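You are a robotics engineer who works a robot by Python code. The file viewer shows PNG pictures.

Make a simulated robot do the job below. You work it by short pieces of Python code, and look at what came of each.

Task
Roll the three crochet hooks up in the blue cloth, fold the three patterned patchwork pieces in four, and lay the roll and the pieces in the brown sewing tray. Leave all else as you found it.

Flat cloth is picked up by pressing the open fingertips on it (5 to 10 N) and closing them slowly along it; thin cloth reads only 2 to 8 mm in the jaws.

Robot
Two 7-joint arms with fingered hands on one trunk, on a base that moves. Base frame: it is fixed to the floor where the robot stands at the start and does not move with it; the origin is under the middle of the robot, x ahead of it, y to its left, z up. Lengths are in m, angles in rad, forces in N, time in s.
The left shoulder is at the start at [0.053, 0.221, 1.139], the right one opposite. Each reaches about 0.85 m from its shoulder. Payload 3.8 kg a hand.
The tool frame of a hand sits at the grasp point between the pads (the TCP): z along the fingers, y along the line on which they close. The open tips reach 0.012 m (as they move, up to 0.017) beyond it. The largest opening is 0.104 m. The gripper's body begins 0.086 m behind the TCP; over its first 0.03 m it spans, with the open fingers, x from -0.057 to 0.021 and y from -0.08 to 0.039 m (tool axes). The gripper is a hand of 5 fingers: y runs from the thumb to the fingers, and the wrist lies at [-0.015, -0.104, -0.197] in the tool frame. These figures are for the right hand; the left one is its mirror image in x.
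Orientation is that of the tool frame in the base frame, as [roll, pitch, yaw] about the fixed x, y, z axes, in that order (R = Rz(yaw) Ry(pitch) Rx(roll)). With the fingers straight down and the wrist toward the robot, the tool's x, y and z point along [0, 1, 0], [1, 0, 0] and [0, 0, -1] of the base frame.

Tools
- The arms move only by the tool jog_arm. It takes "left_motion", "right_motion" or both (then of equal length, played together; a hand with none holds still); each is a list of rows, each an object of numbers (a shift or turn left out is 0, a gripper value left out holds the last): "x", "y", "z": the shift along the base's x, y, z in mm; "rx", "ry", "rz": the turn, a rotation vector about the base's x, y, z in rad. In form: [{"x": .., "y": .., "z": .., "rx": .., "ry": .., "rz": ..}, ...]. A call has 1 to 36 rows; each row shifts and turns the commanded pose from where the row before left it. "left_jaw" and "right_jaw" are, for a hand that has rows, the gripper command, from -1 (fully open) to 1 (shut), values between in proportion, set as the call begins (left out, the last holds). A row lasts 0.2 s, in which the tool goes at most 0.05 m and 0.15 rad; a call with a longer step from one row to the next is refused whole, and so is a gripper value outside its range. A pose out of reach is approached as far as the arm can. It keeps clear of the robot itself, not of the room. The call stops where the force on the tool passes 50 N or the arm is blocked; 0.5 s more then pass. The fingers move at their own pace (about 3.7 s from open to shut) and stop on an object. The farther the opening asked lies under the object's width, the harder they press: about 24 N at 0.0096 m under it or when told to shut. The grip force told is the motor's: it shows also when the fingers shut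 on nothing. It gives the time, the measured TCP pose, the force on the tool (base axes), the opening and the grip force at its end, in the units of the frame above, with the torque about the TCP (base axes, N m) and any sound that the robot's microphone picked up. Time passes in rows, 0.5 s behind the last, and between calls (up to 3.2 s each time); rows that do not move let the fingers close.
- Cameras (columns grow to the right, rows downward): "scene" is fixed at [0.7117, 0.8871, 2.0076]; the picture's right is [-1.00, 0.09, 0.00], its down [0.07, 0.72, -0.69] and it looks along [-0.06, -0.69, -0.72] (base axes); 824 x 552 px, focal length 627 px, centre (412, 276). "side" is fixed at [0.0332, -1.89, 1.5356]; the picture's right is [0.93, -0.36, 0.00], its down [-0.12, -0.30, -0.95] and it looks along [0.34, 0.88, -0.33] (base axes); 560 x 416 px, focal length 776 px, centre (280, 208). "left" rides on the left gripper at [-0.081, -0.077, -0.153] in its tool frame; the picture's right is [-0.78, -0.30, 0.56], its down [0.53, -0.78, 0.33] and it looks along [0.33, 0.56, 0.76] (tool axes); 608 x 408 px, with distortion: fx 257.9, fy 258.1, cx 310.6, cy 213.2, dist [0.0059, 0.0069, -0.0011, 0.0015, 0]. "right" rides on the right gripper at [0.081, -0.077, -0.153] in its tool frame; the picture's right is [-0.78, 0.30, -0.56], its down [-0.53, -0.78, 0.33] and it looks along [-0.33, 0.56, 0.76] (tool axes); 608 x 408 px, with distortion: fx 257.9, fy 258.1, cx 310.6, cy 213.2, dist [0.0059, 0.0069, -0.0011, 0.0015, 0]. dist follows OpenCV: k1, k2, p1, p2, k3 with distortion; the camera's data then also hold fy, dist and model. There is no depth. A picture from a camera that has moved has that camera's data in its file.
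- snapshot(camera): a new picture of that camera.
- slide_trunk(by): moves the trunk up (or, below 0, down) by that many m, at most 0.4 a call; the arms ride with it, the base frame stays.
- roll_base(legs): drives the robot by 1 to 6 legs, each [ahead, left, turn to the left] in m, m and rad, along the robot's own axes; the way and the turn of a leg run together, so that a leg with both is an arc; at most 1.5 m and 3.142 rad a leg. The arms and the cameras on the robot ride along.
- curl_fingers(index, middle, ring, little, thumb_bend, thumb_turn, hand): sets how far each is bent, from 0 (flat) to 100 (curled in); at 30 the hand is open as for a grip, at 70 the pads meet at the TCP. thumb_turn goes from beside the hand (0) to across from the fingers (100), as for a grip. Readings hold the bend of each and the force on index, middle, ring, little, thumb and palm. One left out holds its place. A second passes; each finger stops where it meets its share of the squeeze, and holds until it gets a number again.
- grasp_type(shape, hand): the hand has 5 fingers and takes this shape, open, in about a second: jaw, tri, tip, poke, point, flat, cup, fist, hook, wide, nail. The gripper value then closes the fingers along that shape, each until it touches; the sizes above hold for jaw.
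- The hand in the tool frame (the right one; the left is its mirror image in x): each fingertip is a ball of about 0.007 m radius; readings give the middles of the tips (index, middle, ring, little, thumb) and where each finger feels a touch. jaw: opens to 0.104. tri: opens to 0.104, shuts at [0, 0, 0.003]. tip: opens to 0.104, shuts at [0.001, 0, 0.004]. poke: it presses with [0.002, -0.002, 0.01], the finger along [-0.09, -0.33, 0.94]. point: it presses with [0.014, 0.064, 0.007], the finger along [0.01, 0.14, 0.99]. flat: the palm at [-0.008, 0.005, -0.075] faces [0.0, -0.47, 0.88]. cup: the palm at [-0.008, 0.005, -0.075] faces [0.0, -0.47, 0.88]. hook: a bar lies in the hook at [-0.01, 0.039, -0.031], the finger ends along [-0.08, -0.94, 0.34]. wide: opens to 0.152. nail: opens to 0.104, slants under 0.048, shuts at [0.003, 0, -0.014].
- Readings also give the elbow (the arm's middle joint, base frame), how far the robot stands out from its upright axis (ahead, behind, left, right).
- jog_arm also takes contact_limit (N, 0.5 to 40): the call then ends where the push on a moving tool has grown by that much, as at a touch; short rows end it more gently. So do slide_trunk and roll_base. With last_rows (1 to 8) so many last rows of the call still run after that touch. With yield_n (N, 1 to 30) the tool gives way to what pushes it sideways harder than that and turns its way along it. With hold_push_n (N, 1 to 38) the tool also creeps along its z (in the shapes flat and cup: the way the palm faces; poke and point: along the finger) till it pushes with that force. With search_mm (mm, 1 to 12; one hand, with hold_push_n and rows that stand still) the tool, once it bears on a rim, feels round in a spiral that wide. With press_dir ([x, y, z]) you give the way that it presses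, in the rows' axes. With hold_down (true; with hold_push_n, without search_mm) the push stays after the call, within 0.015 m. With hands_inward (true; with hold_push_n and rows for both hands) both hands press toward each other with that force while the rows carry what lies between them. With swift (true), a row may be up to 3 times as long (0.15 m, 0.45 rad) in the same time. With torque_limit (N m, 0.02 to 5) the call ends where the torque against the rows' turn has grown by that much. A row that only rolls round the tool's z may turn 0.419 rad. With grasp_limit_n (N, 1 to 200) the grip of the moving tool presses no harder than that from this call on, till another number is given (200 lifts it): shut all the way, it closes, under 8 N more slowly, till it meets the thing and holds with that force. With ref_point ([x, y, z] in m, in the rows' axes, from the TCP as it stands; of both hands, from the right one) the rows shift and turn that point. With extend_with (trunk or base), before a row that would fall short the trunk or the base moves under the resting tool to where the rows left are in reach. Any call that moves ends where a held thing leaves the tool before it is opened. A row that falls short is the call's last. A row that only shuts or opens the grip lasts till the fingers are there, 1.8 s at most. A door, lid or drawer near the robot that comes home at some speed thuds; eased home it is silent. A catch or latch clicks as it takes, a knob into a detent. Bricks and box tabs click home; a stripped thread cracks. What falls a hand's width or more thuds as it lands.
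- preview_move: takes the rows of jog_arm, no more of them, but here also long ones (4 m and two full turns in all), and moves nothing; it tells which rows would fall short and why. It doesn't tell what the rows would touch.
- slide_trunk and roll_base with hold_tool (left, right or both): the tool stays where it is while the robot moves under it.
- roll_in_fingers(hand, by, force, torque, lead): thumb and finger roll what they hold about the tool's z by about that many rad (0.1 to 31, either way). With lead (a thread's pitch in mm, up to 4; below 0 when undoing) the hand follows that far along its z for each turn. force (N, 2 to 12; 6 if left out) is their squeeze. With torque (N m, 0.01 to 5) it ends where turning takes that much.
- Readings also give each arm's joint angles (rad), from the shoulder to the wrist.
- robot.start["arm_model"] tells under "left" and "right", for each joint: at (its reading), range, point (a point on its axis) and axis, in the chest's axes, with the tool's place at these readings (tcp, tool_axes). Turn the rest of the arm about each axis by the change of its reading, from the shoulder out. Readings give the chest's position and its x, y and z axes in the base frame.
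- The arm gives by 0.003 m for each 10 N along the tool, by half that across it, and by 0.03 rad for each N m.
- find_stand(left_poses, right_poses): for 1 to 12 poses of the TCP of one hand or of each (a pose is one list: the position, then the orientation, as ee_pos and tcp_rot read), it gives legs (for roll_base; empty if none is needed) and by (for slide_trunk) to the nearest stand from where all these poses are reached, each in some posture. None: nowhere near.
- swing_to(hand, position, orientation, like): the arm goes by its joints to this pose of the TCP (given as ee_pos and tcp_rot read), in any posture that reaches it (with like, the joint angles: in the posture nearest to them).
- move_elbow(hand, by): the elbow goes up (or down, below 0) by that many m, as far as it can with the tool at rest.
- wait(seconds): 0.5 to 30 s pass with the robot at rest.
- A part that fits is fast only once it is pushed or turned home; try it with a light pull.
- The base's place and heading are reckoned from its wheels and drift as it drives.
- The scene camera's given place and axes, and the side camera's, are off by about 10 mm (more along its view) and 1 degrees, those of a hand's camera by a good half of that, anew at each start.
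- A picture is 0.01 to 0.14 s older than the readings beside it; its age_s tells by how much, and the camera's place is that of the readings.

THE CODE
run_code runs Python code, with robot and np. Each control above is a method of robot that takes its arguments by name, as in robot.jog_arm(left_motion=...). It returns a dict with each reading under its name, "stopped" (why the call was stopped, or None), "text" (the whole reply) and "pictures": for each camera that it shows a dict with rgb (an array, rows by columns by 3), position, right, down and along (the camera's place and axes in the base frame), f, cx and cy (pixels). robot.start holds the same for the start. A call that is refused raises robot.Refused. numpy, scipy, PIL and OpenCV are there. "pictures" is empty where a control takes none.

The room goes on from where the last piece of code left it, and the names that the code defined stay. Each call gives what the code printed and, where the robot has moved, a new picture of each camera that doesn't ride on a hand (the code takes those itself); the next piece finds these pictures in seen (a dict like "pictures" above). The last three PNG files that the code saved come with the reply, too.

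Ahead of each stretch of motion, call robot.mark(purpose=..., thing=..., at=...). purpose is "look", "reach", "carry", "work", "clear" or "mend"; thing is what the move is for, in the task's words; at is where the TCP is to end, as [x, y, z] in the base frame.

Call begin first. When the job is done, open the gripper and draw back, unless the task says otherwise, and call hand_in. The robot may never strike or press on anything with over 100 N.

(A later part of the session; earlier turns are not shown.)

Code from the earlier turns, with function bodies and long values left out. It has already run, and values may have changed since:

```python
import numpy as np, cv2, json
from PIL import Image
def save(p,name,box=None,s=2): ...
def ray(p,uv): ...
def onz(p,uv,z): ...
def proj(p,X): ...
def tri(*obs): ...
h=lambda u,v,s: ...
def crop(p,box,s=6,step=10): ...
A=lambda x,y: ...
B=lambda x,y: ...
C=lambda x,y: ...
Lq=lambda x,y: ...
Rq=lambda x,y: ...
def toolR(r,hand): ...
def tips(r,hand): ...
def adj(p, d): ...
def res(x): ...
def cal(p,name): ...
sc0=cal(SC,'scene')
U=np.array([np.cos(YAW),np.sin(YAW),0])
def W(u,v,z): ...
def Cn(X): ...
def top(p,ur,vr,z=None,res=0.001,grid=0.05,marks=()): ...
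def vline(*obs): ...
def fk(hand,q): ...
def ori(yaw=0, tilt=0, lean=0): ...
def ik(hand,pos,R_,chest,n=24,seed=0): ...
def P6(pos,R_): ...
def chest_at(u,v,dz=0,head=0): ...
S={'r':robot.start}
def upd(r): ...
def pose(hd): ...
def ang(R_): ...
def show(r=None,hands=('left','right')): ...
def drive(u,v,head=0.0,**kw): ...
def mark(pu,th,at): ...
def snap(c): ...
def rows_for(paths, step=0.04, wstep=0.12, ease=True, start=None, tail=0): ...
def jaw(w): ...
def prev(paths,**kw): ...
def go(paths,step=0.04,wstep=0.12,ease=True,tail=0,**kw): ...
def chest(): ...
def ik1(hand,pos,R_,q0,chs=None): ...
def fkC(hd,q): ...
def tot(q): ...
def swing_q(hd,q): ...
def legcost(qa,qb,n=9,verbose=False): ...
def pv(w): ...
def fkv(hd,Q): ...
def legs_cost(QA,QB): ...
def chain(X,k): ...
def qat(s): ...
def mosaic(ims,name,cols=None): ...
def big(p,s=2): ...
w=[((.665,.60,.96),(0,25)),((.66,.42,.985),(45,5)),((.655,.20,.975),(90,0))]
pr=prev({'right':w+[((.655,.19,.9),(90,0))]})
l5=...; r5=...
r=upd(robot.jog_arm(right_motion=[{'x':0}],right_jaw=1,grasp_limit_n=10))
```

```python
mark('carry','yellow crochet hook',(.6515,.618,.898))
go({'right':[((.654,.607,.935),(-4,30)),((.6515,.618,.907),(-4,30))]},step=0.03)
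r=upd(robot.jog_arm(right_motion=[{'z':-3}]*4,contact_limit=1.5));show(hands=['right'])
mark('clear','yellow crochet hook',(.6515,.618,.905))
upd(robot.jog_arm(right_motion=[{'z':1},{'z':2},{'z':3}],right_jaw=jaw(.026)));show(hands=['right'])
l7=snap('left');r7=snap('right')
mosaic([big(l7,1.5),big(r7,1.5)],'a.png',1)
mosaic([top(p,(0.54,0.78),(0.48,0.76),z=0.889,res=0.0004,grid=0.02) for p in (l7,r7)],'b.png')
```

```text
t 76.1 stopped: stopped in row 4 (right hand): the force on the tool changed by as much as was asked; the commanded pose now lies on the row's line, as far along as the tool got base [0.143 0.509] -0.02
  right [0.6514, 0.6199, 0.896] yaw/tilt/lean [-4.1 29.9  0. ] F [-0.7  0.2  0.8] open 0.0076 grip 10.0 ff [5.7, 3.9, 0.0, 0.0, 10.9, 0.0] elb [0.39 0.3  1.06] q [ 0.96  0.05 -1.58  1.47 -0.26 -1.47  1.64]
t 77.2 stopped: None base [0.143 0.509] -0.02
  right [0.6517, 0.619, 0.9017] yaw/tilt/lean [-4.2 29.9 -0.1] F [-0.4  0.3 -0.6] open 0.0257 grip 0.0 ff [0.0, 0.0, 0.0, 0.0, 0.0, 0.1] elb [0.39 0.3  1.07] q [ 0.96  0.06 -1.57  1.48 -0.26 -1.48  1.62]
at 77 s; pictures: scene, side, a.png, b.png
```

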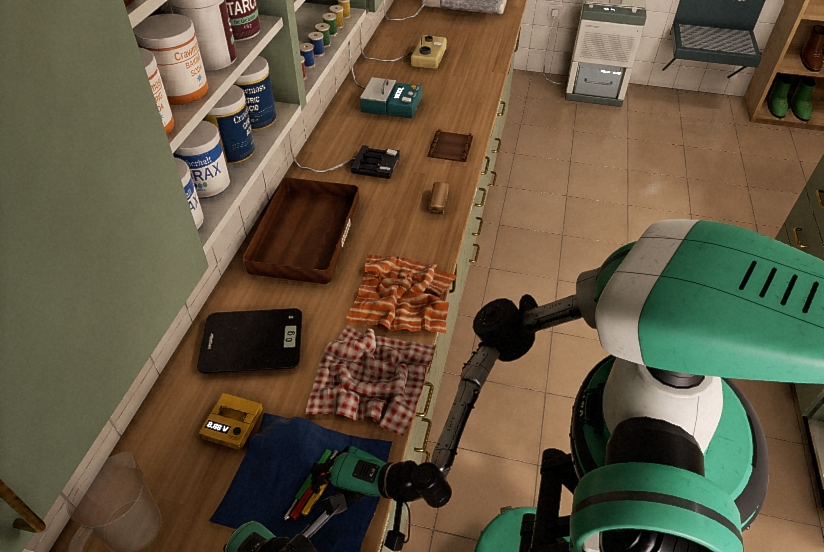

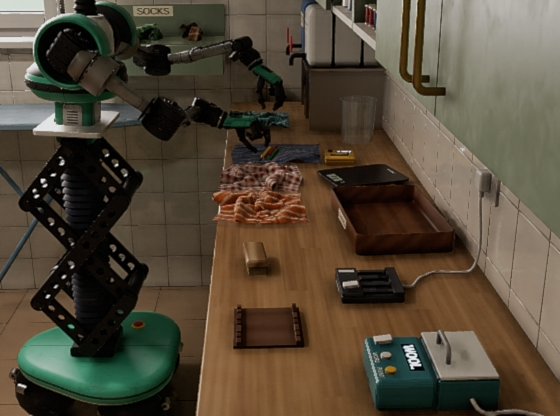

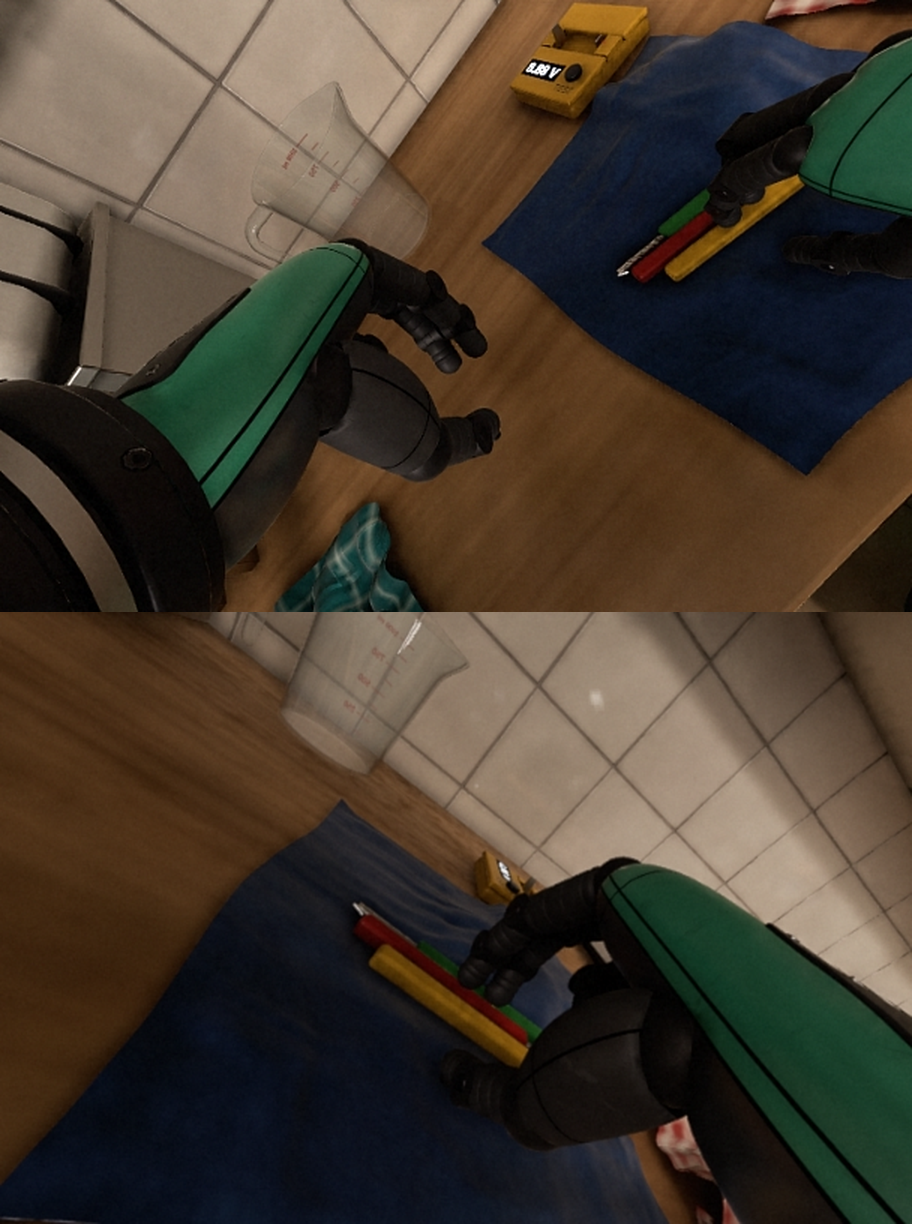

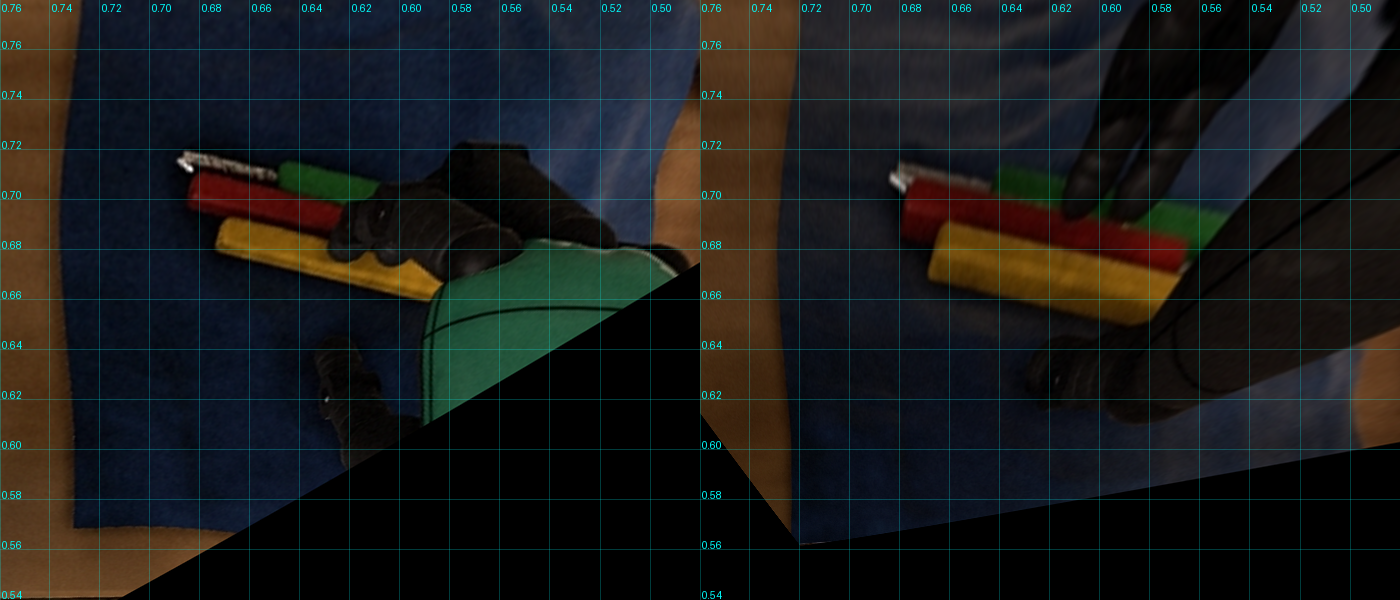

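```python
mark('mend','crochet hooks',(.668,.612,.898))
go({'right':[((.662,.617,.922),(-6,22)),((.682,.612,.922),(-9,5)),((.684,.611,.8985),(-10,0))]},step=0.012,wstep=0.09,right_jaw=jaw(.062));show(hands=['right'])
r=upd(robot.jog_arm(right_motion=[{'x':0}],right_jaw=jaw(.02),grasp_limit_n=8));show(hands=['right']);print(r['right_fingertips'])
l7=snap('left');r7=snap('right')
mosaic([big(l7,1.5),big(r7,1.5)],'a.png',1)
mosaic([top(p,(0.54,0.78),(0.48,0.76),z=0.889,res=0.0004,grid=0.02) for p in (l7,r7)],'b.png')
```

```text
t 79.6 stopped: None base [0.143 0.509] -0.02
  right [0.6837, 0.6111, 0.8991] yaw/tilt/lean [-9.6 -0.  -0.1] F [ 0.  -0.3 -0.5] open 0.0624 grip 0.0 ff [0.1, 0.1, 0.0, 0.0, 0.0, 0.0] elb [0.42 0.33 1.11] q [ 1.1  -0.04 -1.33  1.18  0.37 -1.43  1.34]
t 81.1 stopped: None base [0.143 0.509] -0.02
  right [0.684, 0.611, 0.8999] yaw/tilt/lean [-9.6 -0.  -0.1] F [-0.1  0.1  2.6] open 0.0216 grip 0.1 ff [1.5, 3.4, 0.0, 0.0, 5.6, 0.0] elb [0.42 0.33 1.11] q [ 1.1  -0.04 -1.33  1.19  0.37 -1.43  1.34]
[[0.0092, 0.0154, 0.0034], [-0.009, 0.0177, 0.0044], [-0.0249, -0.0068, -0.0589], [-0.0366, -0.008, -0.0648], [-0.0008, -0.0193, 0.0029]]
at 82 s; pictures: scene, side, a.png, b.png
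```

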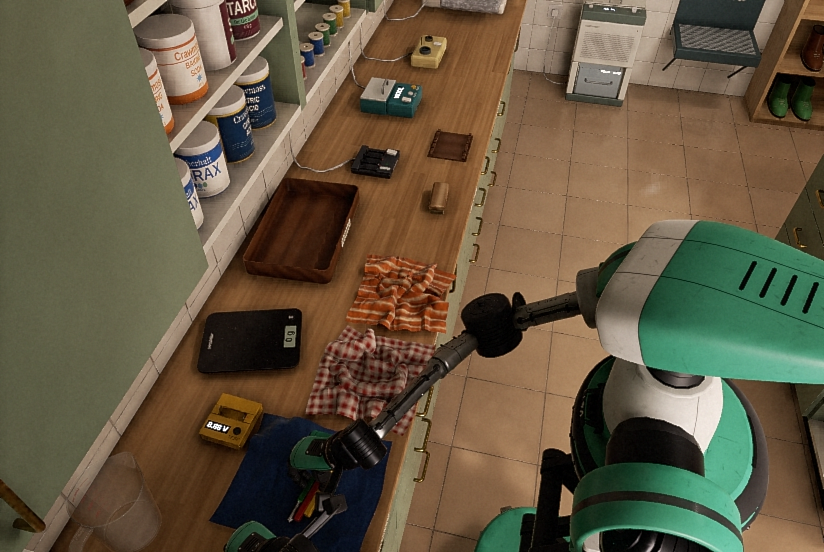

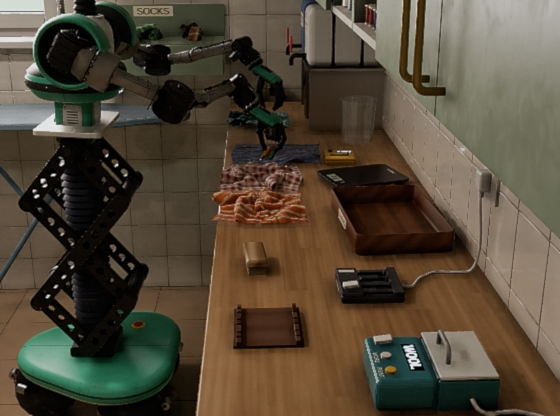

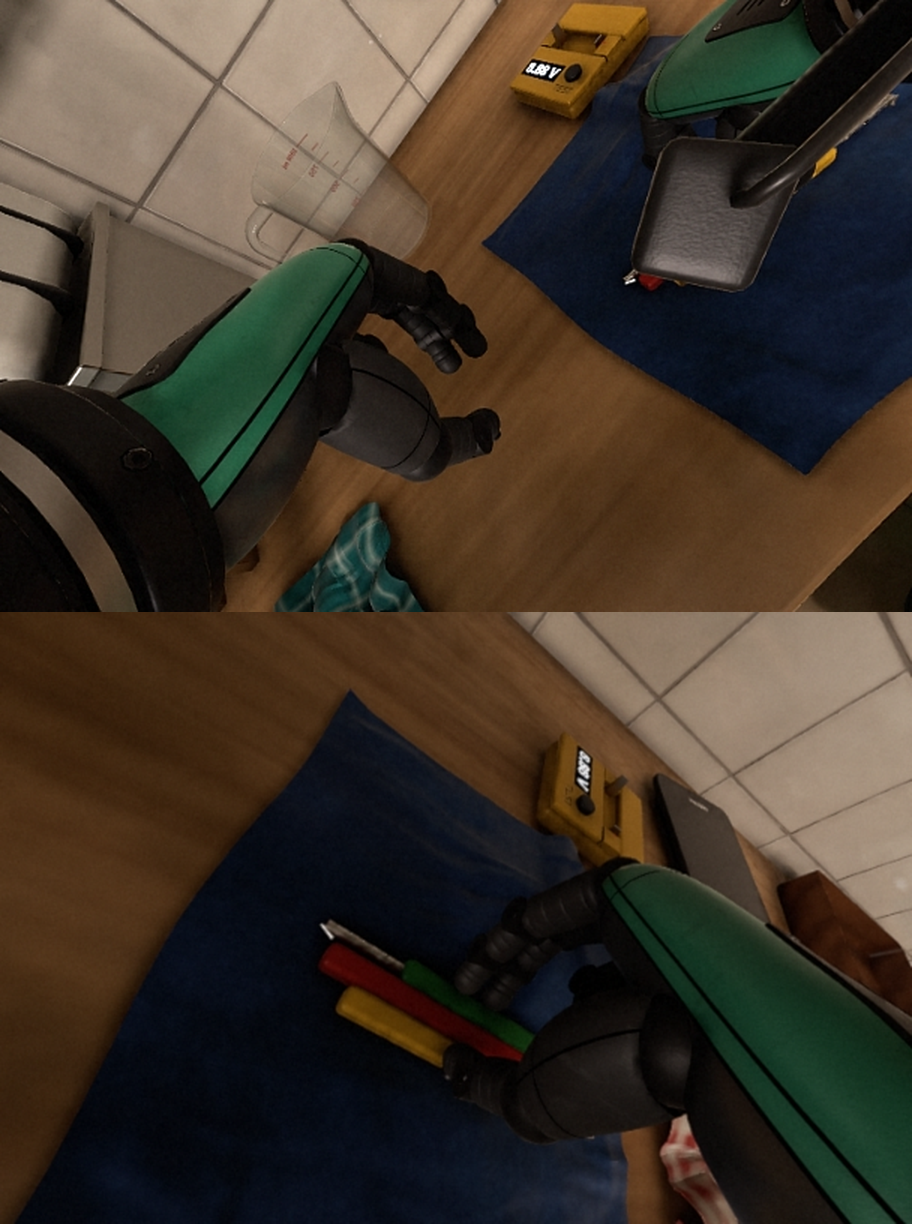

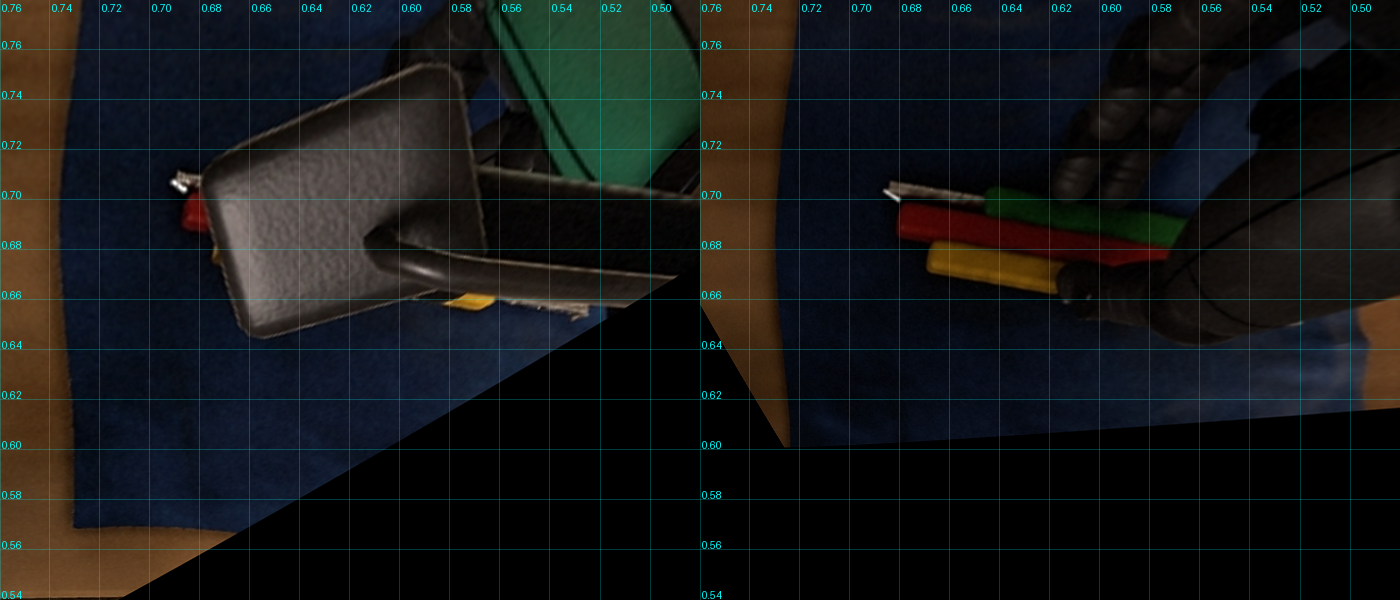

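```python
mark('mend','crochet hooks',(.668,.612,.896))
go({'right':[((.682,.611,.901),(-9.6,0)),((.682,.611,.8948),(-9.6,0))]},step=0.002,ease=False,right_jaw=jaw(.048));show(hands=['right'])
r=upd(robot.jog_arm(right_motion=[{'x':0}],right_jaw=jaw(.028),grasp_limit_n=5));show(hands=['right']);print(r['right_fingertips'])
if abs(r['right_force'][2])<1.5:
    go({'right':[((.674,.612,.8965),(-4,0)),((.667,.612,.8965),(1,0))]},step=0.005,wstep=0.05);show(hands=['right'])
r7=snap('right')
mosaic([big(r7,1.5),top(r7,(0.54,0.78),(0.48,0.76),z=0.889,res=0.0004,grid=0.02)],'a.png')
```

```text
t 83.4 stopped: None base [0.143 0.509] -0.02
  right [0.6816, 0.6106, 0.8942] yaw/tilt/lean [-9.6  0.1 -0.1] F [-0.3 -0.2 -0.2] open 0.0489 grip 0.0 ff [0.0, 0.0, 0.0, 0.0, 0.0, 0.0] elb [0.42 0.32 1.12] q [ 1.16 -0.02 -1.43  1.19  0.44 -1.4   1.41]
t 88.5 stopped: None base [0.143 0.509] -0.02
  right [0.682, 0.6108, 0.8938] yaw/tilt/lean [-9.6 -0.  -0.1] F [-0.3 -0.   0.1] open 0.0327 grip 4.9 ff [2.5, 1.8, 0.0, 0.1, 4.2, 0.0] elb [0.42 0.32 1.12] q [ 1.15 -0.03 -1.43  1.18  0.44 -1.4   1.4 ]
[[0.009, 0.023, 0.0044], [-0.0083, 0.0239, 0.0042], [-0.0253, -0.004, -0.064], [-0.037, -0.0063, -0.0682], [0.0001, -0.0237, 0.003]]
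t 89.9 stopped: None base [0.143 0.509] -0.02
  right [0.6673, 0.612, 0.8968] yaw/tilt/lean [0.9 0.2 0.3] F [ 0.2 -0.   1. ] open 0.0321 grip 4.9 ff [2.6, 1.7, 0.0, 0.0, 4.2, 0.0] elb [0.42 0.3  1.12] q [ 1.14  0.07 -1.44  1.33  0.47 -1.33  1.29]
at 90 s; pictures: scene, side, a.png
```

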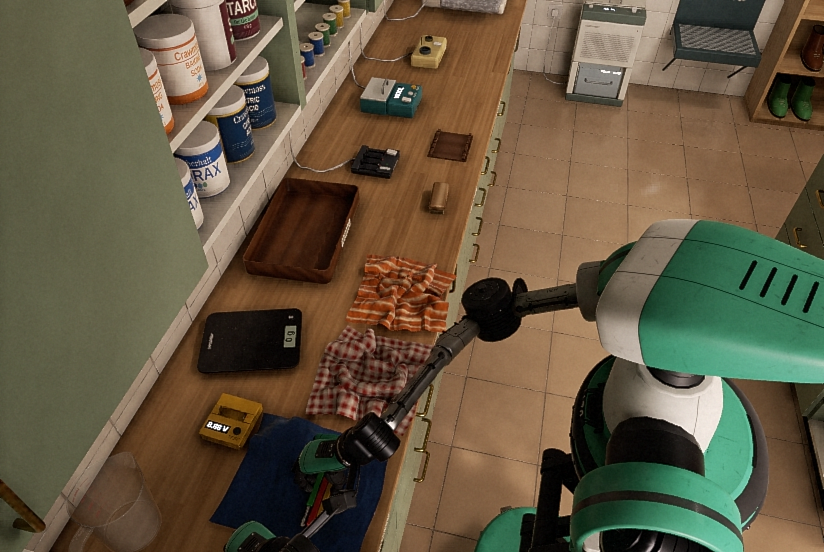

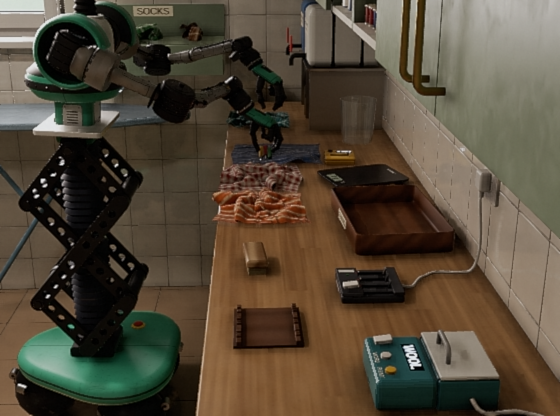

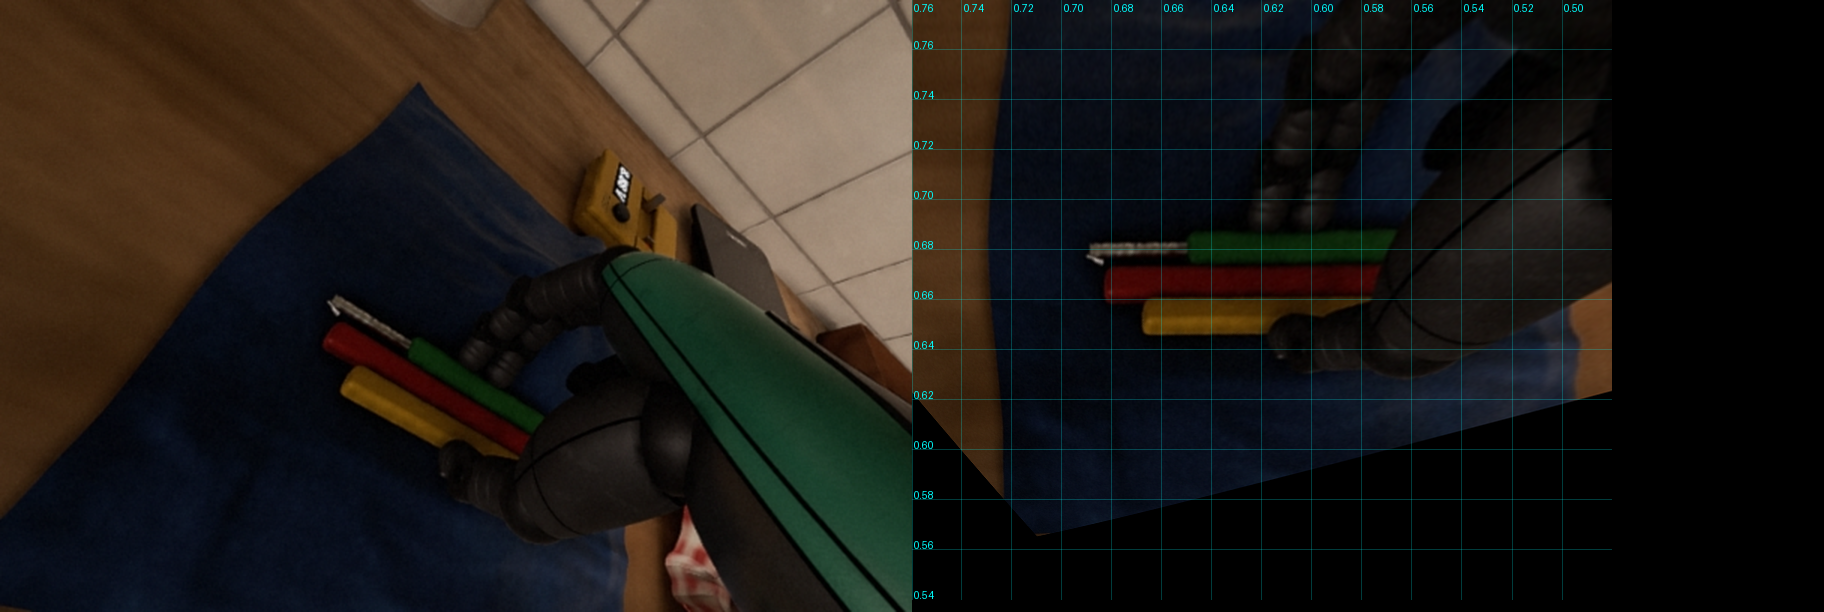

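```python
def tcp_for(pt,o,tool_pt):
    # TCP (uvz) that puts the tool point at pt
    return np.array(pt)-Cn(ori(*o)@np.array(tool_pt))
def both(f): return {'left':f(+1),'right':f(-1)}
VC=0.612;DV=0.088
def fing(w): return (0,0.007+w/2,0.004)
def hemplan(s):
    o=(-10*s,50,0);v=VC+s*DV
    return [(tcp_for((0.586,v,0.93),o,fing(.05)),o),(tcp_for((0.586,v,0.89),o,fing(.05)),o),(tcp_for((0.548,v,0.89),o,fing(.05)),o),(tcp_for((0.542,v,0.894),o,fing(0)),o),
            ((0.56,v,0.935),(-10*s,30,-3*s)),((0.605,v,0.955),(-10*s,5,-7*s)),((0.645,v,0.93),(-10*s,-12,-10*s)),((0.66,v,0.908),(-10*s,-20,-12*s))]
pl=both(hemplan)
pl['left']=[((0.64,0.78,0.99),(-18,10,0))]+pl['left'];pl['right']=[((0.66,0.60,0.945),(2,8,0))]+pl['right']
r=prev(pl,step=0.05,wstep=0.15)
```

```text
19 rows: every row is in reach
left fingertips at the last pose, as now bent (base frame): [[0.858, 0.436, 0.899], [0.867, 0.451, 0.896], [0.877, 0.479, 0.956], [0.884, 0.49, 0.96], [0.831, 0.464, 0.912]]
right fingertips at the last pose, as now bent (base frame): [[0.813, 0.295, 0.898], [0.812, 0.278, 0.894], [0.803, 0.247, 0.962], [0.802, 0.235, 0.965], [0.769, 0.289, 0.912]]
at 90 s; pictures: scene, side
```

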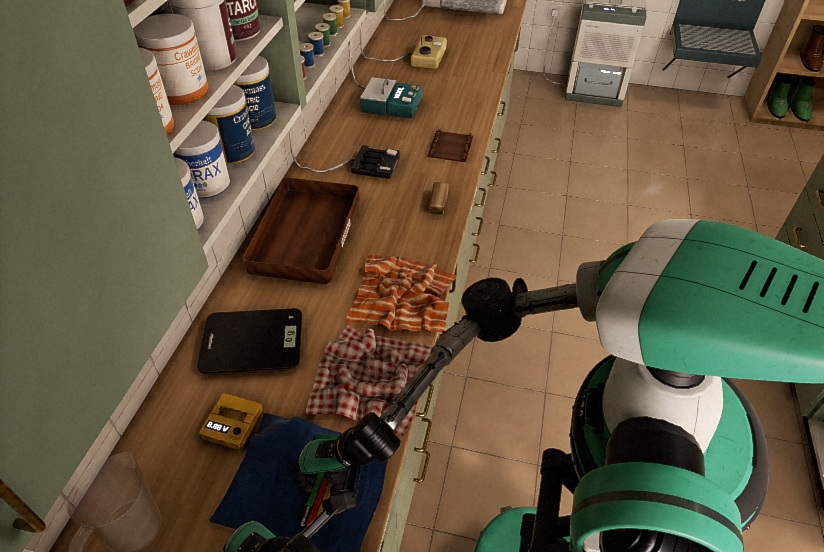

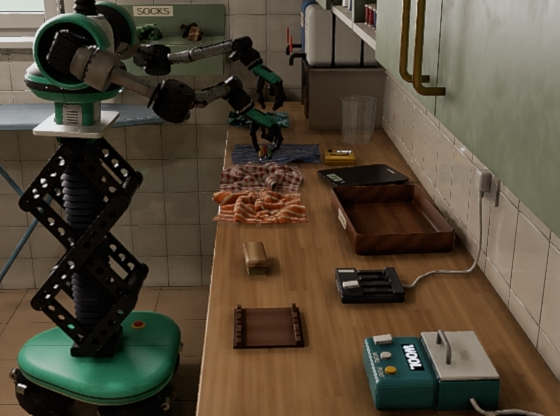

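```python
mark('reach','blue cloth',(.565,.524,.90))
upd(robot.jog_arm(right_motion=[{'z':-0.5},{'z':0},{'z':2}],right_jaw=jaw(.06)))
def f(s):
    o=(-10*s,35,0);v=VC+s*DV
    return [(tcp_for((0.578,v,0.955),o,fing(.06)),(-10*s,30,0)),(tcp_for((0.583,v,0.912),o,fing(.06)),o)]
pl=both(f)
pl['left']=[((0.665,0.795,0.995),(-21,3,0))]+pl['left'];pl['right']=[((0.662,0.605,0.94),(2,3,0))]+pl['right']
go(pl,left_jaw=jaw(.06));show()
l8=snap('left');r8=snap('right')
mosaic([big(l8,1.5),big(r8,1.5)],'a.png',1)
mosaic([top(p,(0.5,0.78),(0.46,0.76),z=0.882,res=0.0004,grid=0.02) for p in (l8,r8)],'b.png')
for hd in ('left','right'): print(Cn(tips(S['r'],hd)))
```

```text
t 94.7 stopped: None base [0.143 0.509] -0.02
  left [0.5517, 0.7066, 0.8943] yaw/tilt/lean [-9.8 34.9  0. ] F [-0.2 -0.6 -0.3] open 0.0591 grip 0.2 ff [0.0, 0.0, 0.1, 0.1, 0.0, 0.0] elb [0.1  0.95 1.06] q [-0.47  0.85 -0.26  2.28 -0.62 -0.55  1.26]
  right [0.5503, 0.5185, 0.8944] yaw/tilt/lean [ 9.9 34.9  0.1] F [-0.1  0.3 -0.6] open 0.0605 grip 0.1 ff [0.1, 0.1, 0.0, 0.0, 0.0, 0.0] elb [0.36 0.15 1.09] q [ 0.99  0.57 -1.84  2.09 -0.49 -1.43  1.75]
[[0.582 0.692 0.912]
 [0.586 0.711 0.911]
 [0.519 0.738 0.936]
 [0.517 0.751 0.94 ]
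 [0.522 0.711 0.87 ]]
[[0.581 0.533 0.912]
 [0.584 0.516 0.912]
 [0.517 0.487 0.935]
 [0.515 0.475 0.941]
 [0.522 0.515 0.871]]
at 95 s; pictures: scene, side, a.png, b.png
```

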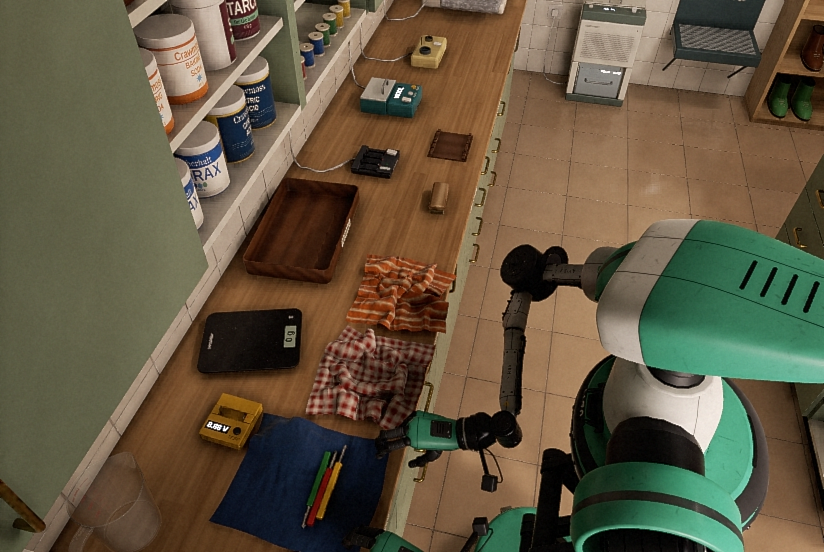

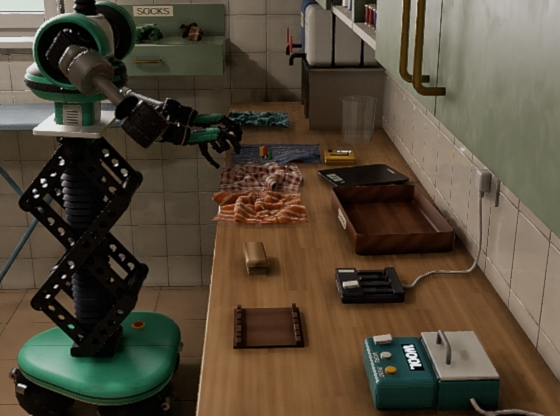

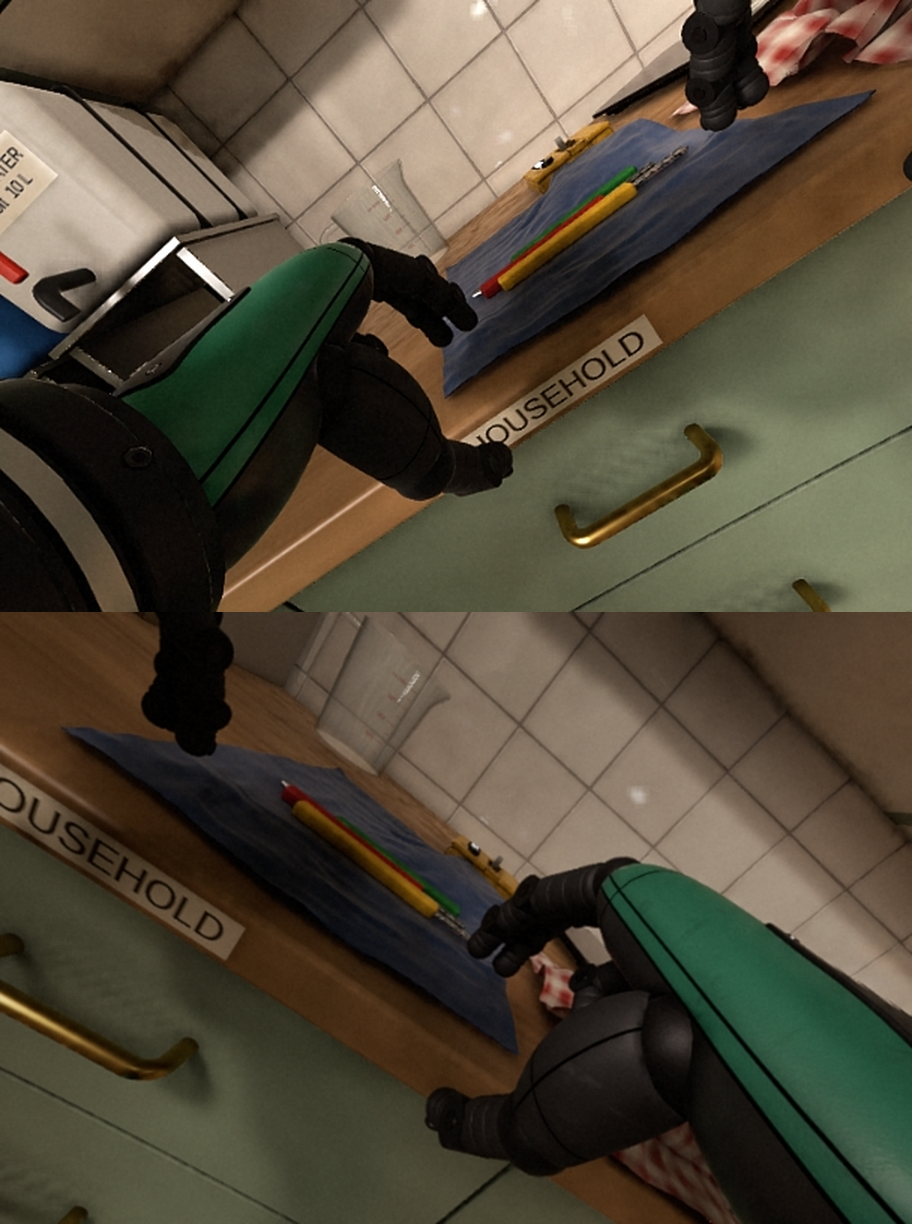

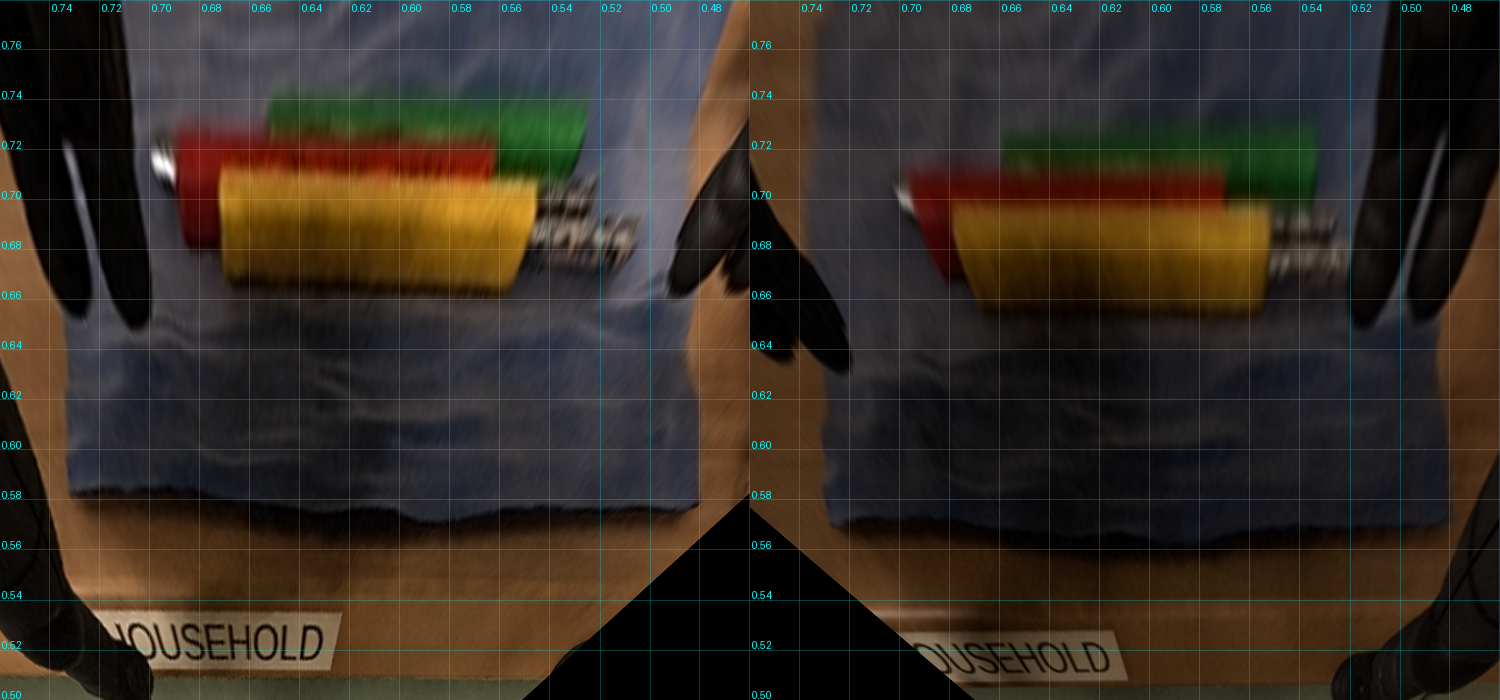

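```python
mark('work','blue cloth',(.525,.519,.868))
def f(s):
    o=(-10*s,35,0);v=VC+s*DV
    return [(tcp_for((0.587,v,0.889),o,fing(.06)),o)]
go(both(f),step=0.005,ease=False,contact_limit=2);show()
for hd in ('left','right'): print(Cn(tips(S['r'],hd))[[0,1,4]])
zf=min(Cn(tips(S['r'],hd))[:2,2].mean() for hd in ('left','right'))
def f(s):
    v=VC+s*DV
    return [(tcp_for((u_,v,zf),(-10*s,t_,0),fing(.06)),(-10*s,t_,0)) for u_,t_ in ((0.575,39),(0.562,45),(0.549,50))]
r=go(both(f),step=0.005,wstep=0.04,hold_push_n=3,press_dir=[0,0,-1]);show()
for hd in ('left','right'): print(Cn(tips(S['r'],hd))[[0,1,4]])
l8=snap('left');r8=snap('right')
mosaic([big(l8,1.5),big(r8,1.5)],'a.png',1)
```

```text
>> stopped in row 5 (left hand): the force on the tool changed by as much as was asked; the commanded pose now lies on the row's line, as far along as the tool got []
t 96.5 stopped: stopped in row 5 (left hand): the force on the tool changed by as much as was asked; the commanded pose now lies on the row's line, as far along as the tool got base [0.143 0.509] -0.02
  left [0.5553, 0.7053, 0.8742] yaw/tilt/lean [-10.3  34.9  -0. ] F [-0.3 -0.5  0.3] open 0.0605 grip 0.0 ff [0.1, 0.0, 0.0, 0.0, 0.0, 0.0] elb [0.1  0.94 1.05] q [-0.45  0.8  -0.28  2.21 -0.67 -0.49  1.27]
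  right [0.5556, 0.5182, 0.8722] yaw/tilt/lean [ 9.9 34.9  0. ] F [-0.5  0.2 -0.6] open 0.0605 grip 0.1 ff [0.0, 0.0, 0.0, 0.1, 0.1, 0.0] elb [0.36 0.16 1.08] q [ 0.96  0.56 -1.85  2.02 -0.53 -1.39  1.78]
[[0.585 0.69  0.892]
 [0.589 0.709 0.891]
 [0.526 0.71  0.85 ]]
[[0.587 0.533 0.89 ]
 [0.59  0.516 0.889]
 [0.527 0.514 0.849]]
t 98.8 stopped: None base [0.143 0.509] -0.02
  left [0.5219, 0.7045, 0.8657] yaw/tilt/lean [-9.8 50.   0. ] F [-0.2 -0.6  0.7] open 0.0599 grip 0.2 ff [0.0, 0.0, 0.1, 0.1, 0.0, 0.1] elb [-0.    0.7   1.01] q [-0.67 -0.14  0.14  2.1  -1.18  0.38  1.13]
  right [0.5227, 0.5193, 0.8603] yaw/tilt/lean [10.2 50.5 -0.2] F [0.8 0.3 2.3] open 0.061 grip 0.1 ff [0.0, 0.1, 0.0, 0.0, 0.0, 0.0] elb [0.34 0.17 1.05] q [ 0.83  0.51 -1.97  1.9  -0.96 -1.53  1.94]
[[0.546 0.69  0.891]
 [0.549 0.71  0.89 ]
 [0.5   0.708 0.835]]
[[0.548 0.532 0.886]
 [0.551 0.515 0.886]
 [0.501 0.517 0.83 ]]
at 99 s; pictures: scene, side, a.png
```

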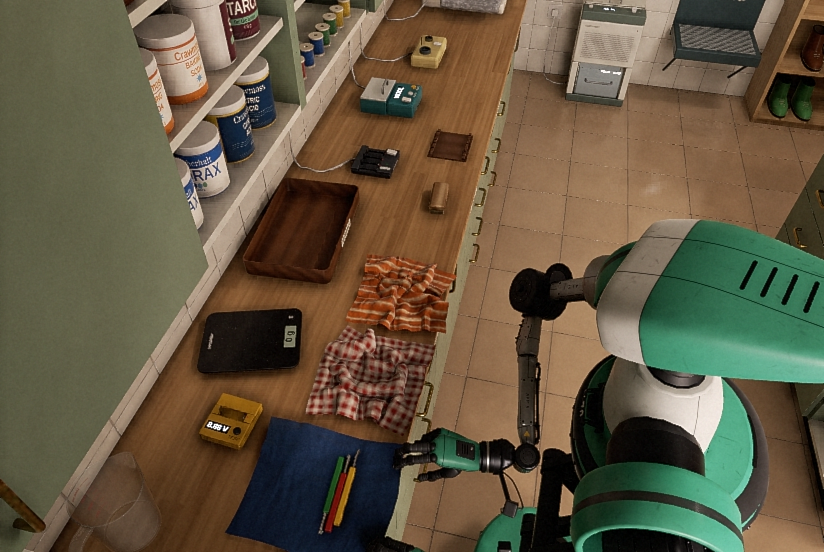

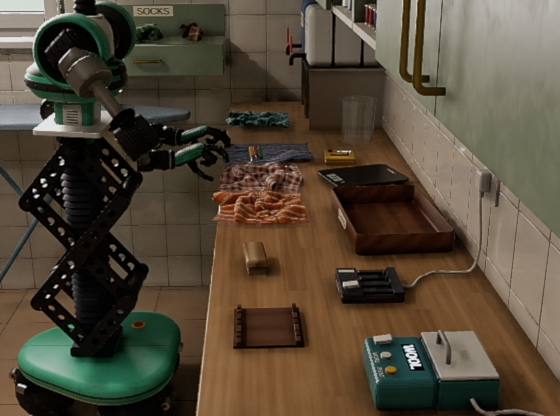

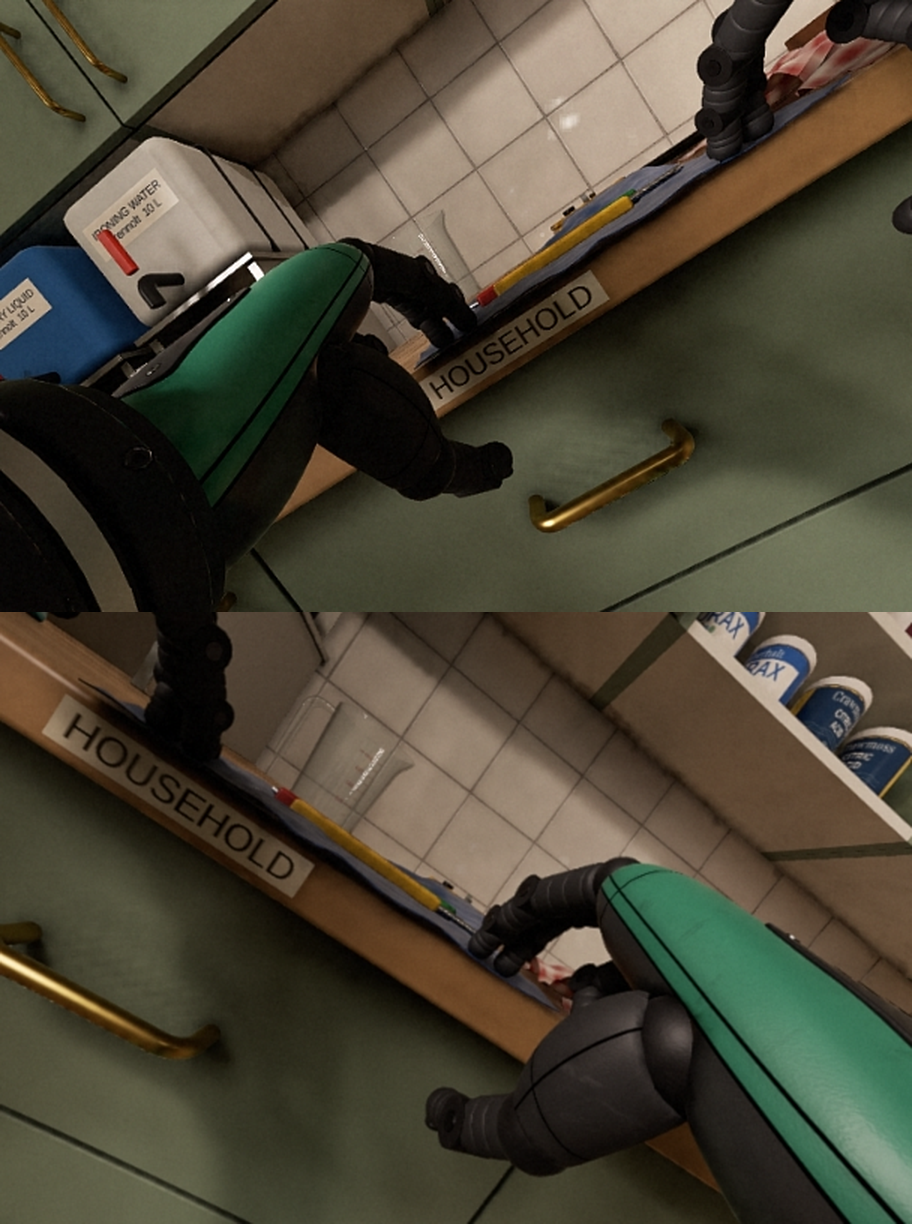

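```python
def bright(im,g=0.6): return Image.fromarray((255*(np.asarray(im)/255.)**g).astype(np.uint8))
s8=cal(seen['scene'],'scene')
mosaic([bright(top(p,(0.48,0.9),(0.42,0.76),z=0.883,res=0.0005,grid=0.02)) for p in (sc0,s8)],'a.png')
mosaic([bright(crop(l8,(260,20,600,280),4,20)),bright(crop(r8,(20,20,400,300),4,20))],'b.png',1)
```

```text
at 99 s; pictures: a.png
```

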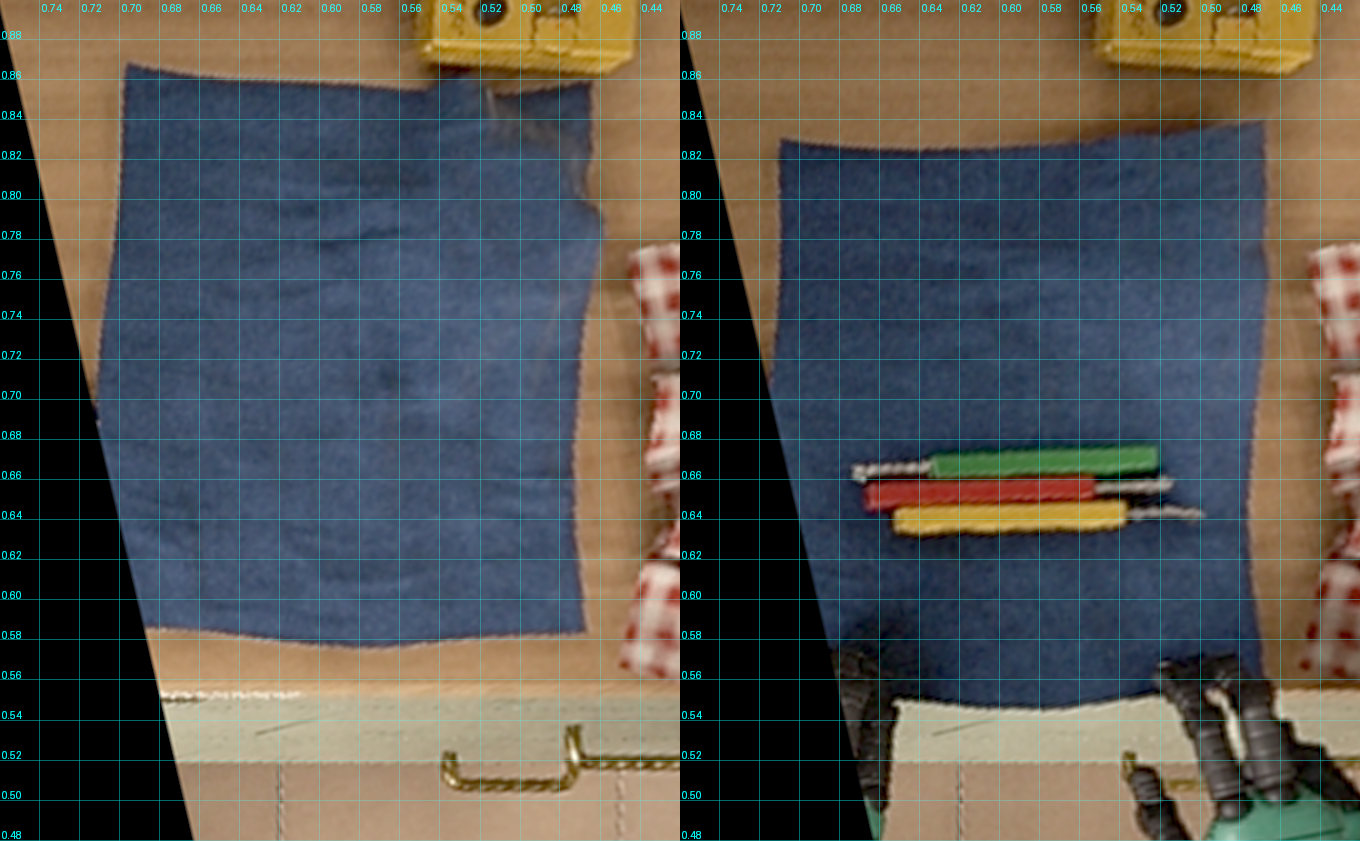

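```python
mark('mend','blue cloth',(.523,.519,.861))
o=(10,50,0);v=VC-DV
go({'right':[(tcp_for((0.553,v,0.895),o,fing(.06)),o),(tcp_for((0.565,v,0.895),o,fing(.06)),o),(tcp_for((0.567,v,0.887),o,fing(.06)),o)]},step=0.008);show(hands=['right'])
m=[dict(x=float(-3.6*U[0]),y=float(-3.6*U[1]))]*5
r=upd(robot.jog_arm(right_motion=[{'x':0}]*2+m,hold_push_n=3,press_dir=[0,0,-1]));show()
for hd in ('left','right'): print(Cn(tips(S['r'],hd))[[0,1,4]])
s8=snap('scene');l8=snap('left');r8=snap('right')
bright(top(s8,(0.48,0.9),(0.42,0.76),z=0.883,res=0.0005,grid=0.02)).save('a.png')
mosaic([bright(crop(l8,(260,20,600,280),3,20)),bright(crop(r8,(20,20,400,300),3,20))],'c.png',1)
```

```text
t 101.1 stopped: None base [0.143 0.509] -0.02
  right [0.5397, 0.5194, 0.8602] yaw/tilt/lean [10.2 50.   0.2] F [-0.7  0.4  1.4] open 0.0613 grip 0.1 ff [0.0, 0.0, 0.1, 0.0, 0.0, 0.0] elb [0.34 0.17 1.05] q [ 0.84  0.51 -1.94  1.87 -0.93 -1.49  1.95]
t 102.8 stopped: None base [0.143 0.509] -0.02
  left [0.5221, 0.7045, 0.8658] yaw/tilt/lean [-9.8 50.   0. ] F [-0.1 -0.8  0.1] open 0.0602 grip 0.0 ff [0.0, 0.0, 0.1, 0.0, 0.0, 0.0] elb [-0.    0.7   1.01] q [-0.67 -0.14  0.14  2.1  -1.19  0.38  1.13]
  right [0.5228, 0.5195, 0.8602] yaw/tilt/lean [10.1 50.2  0.2] F [0.7 0.8 2.7] open 0.061 grip 0.0 ff [0.0, 0.0, 0.0, 0.0, 0.0, 0.1] elb [0.34 0.17 1.05] q [ 0.81  0.51 -1.95  1.9  -0.96 -1.52  1.93]
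[[0.547 0.69  0.891]
 [0.549 0.708 0.891]
 [0.5   0.708 0.835]]
[[0.547 0.533 0.886]
 [0.552 0.516 0.887]
 [0.501 0.517 0.83 ]]
at 103 s; pictures: scene, side, a.png, c.png
```

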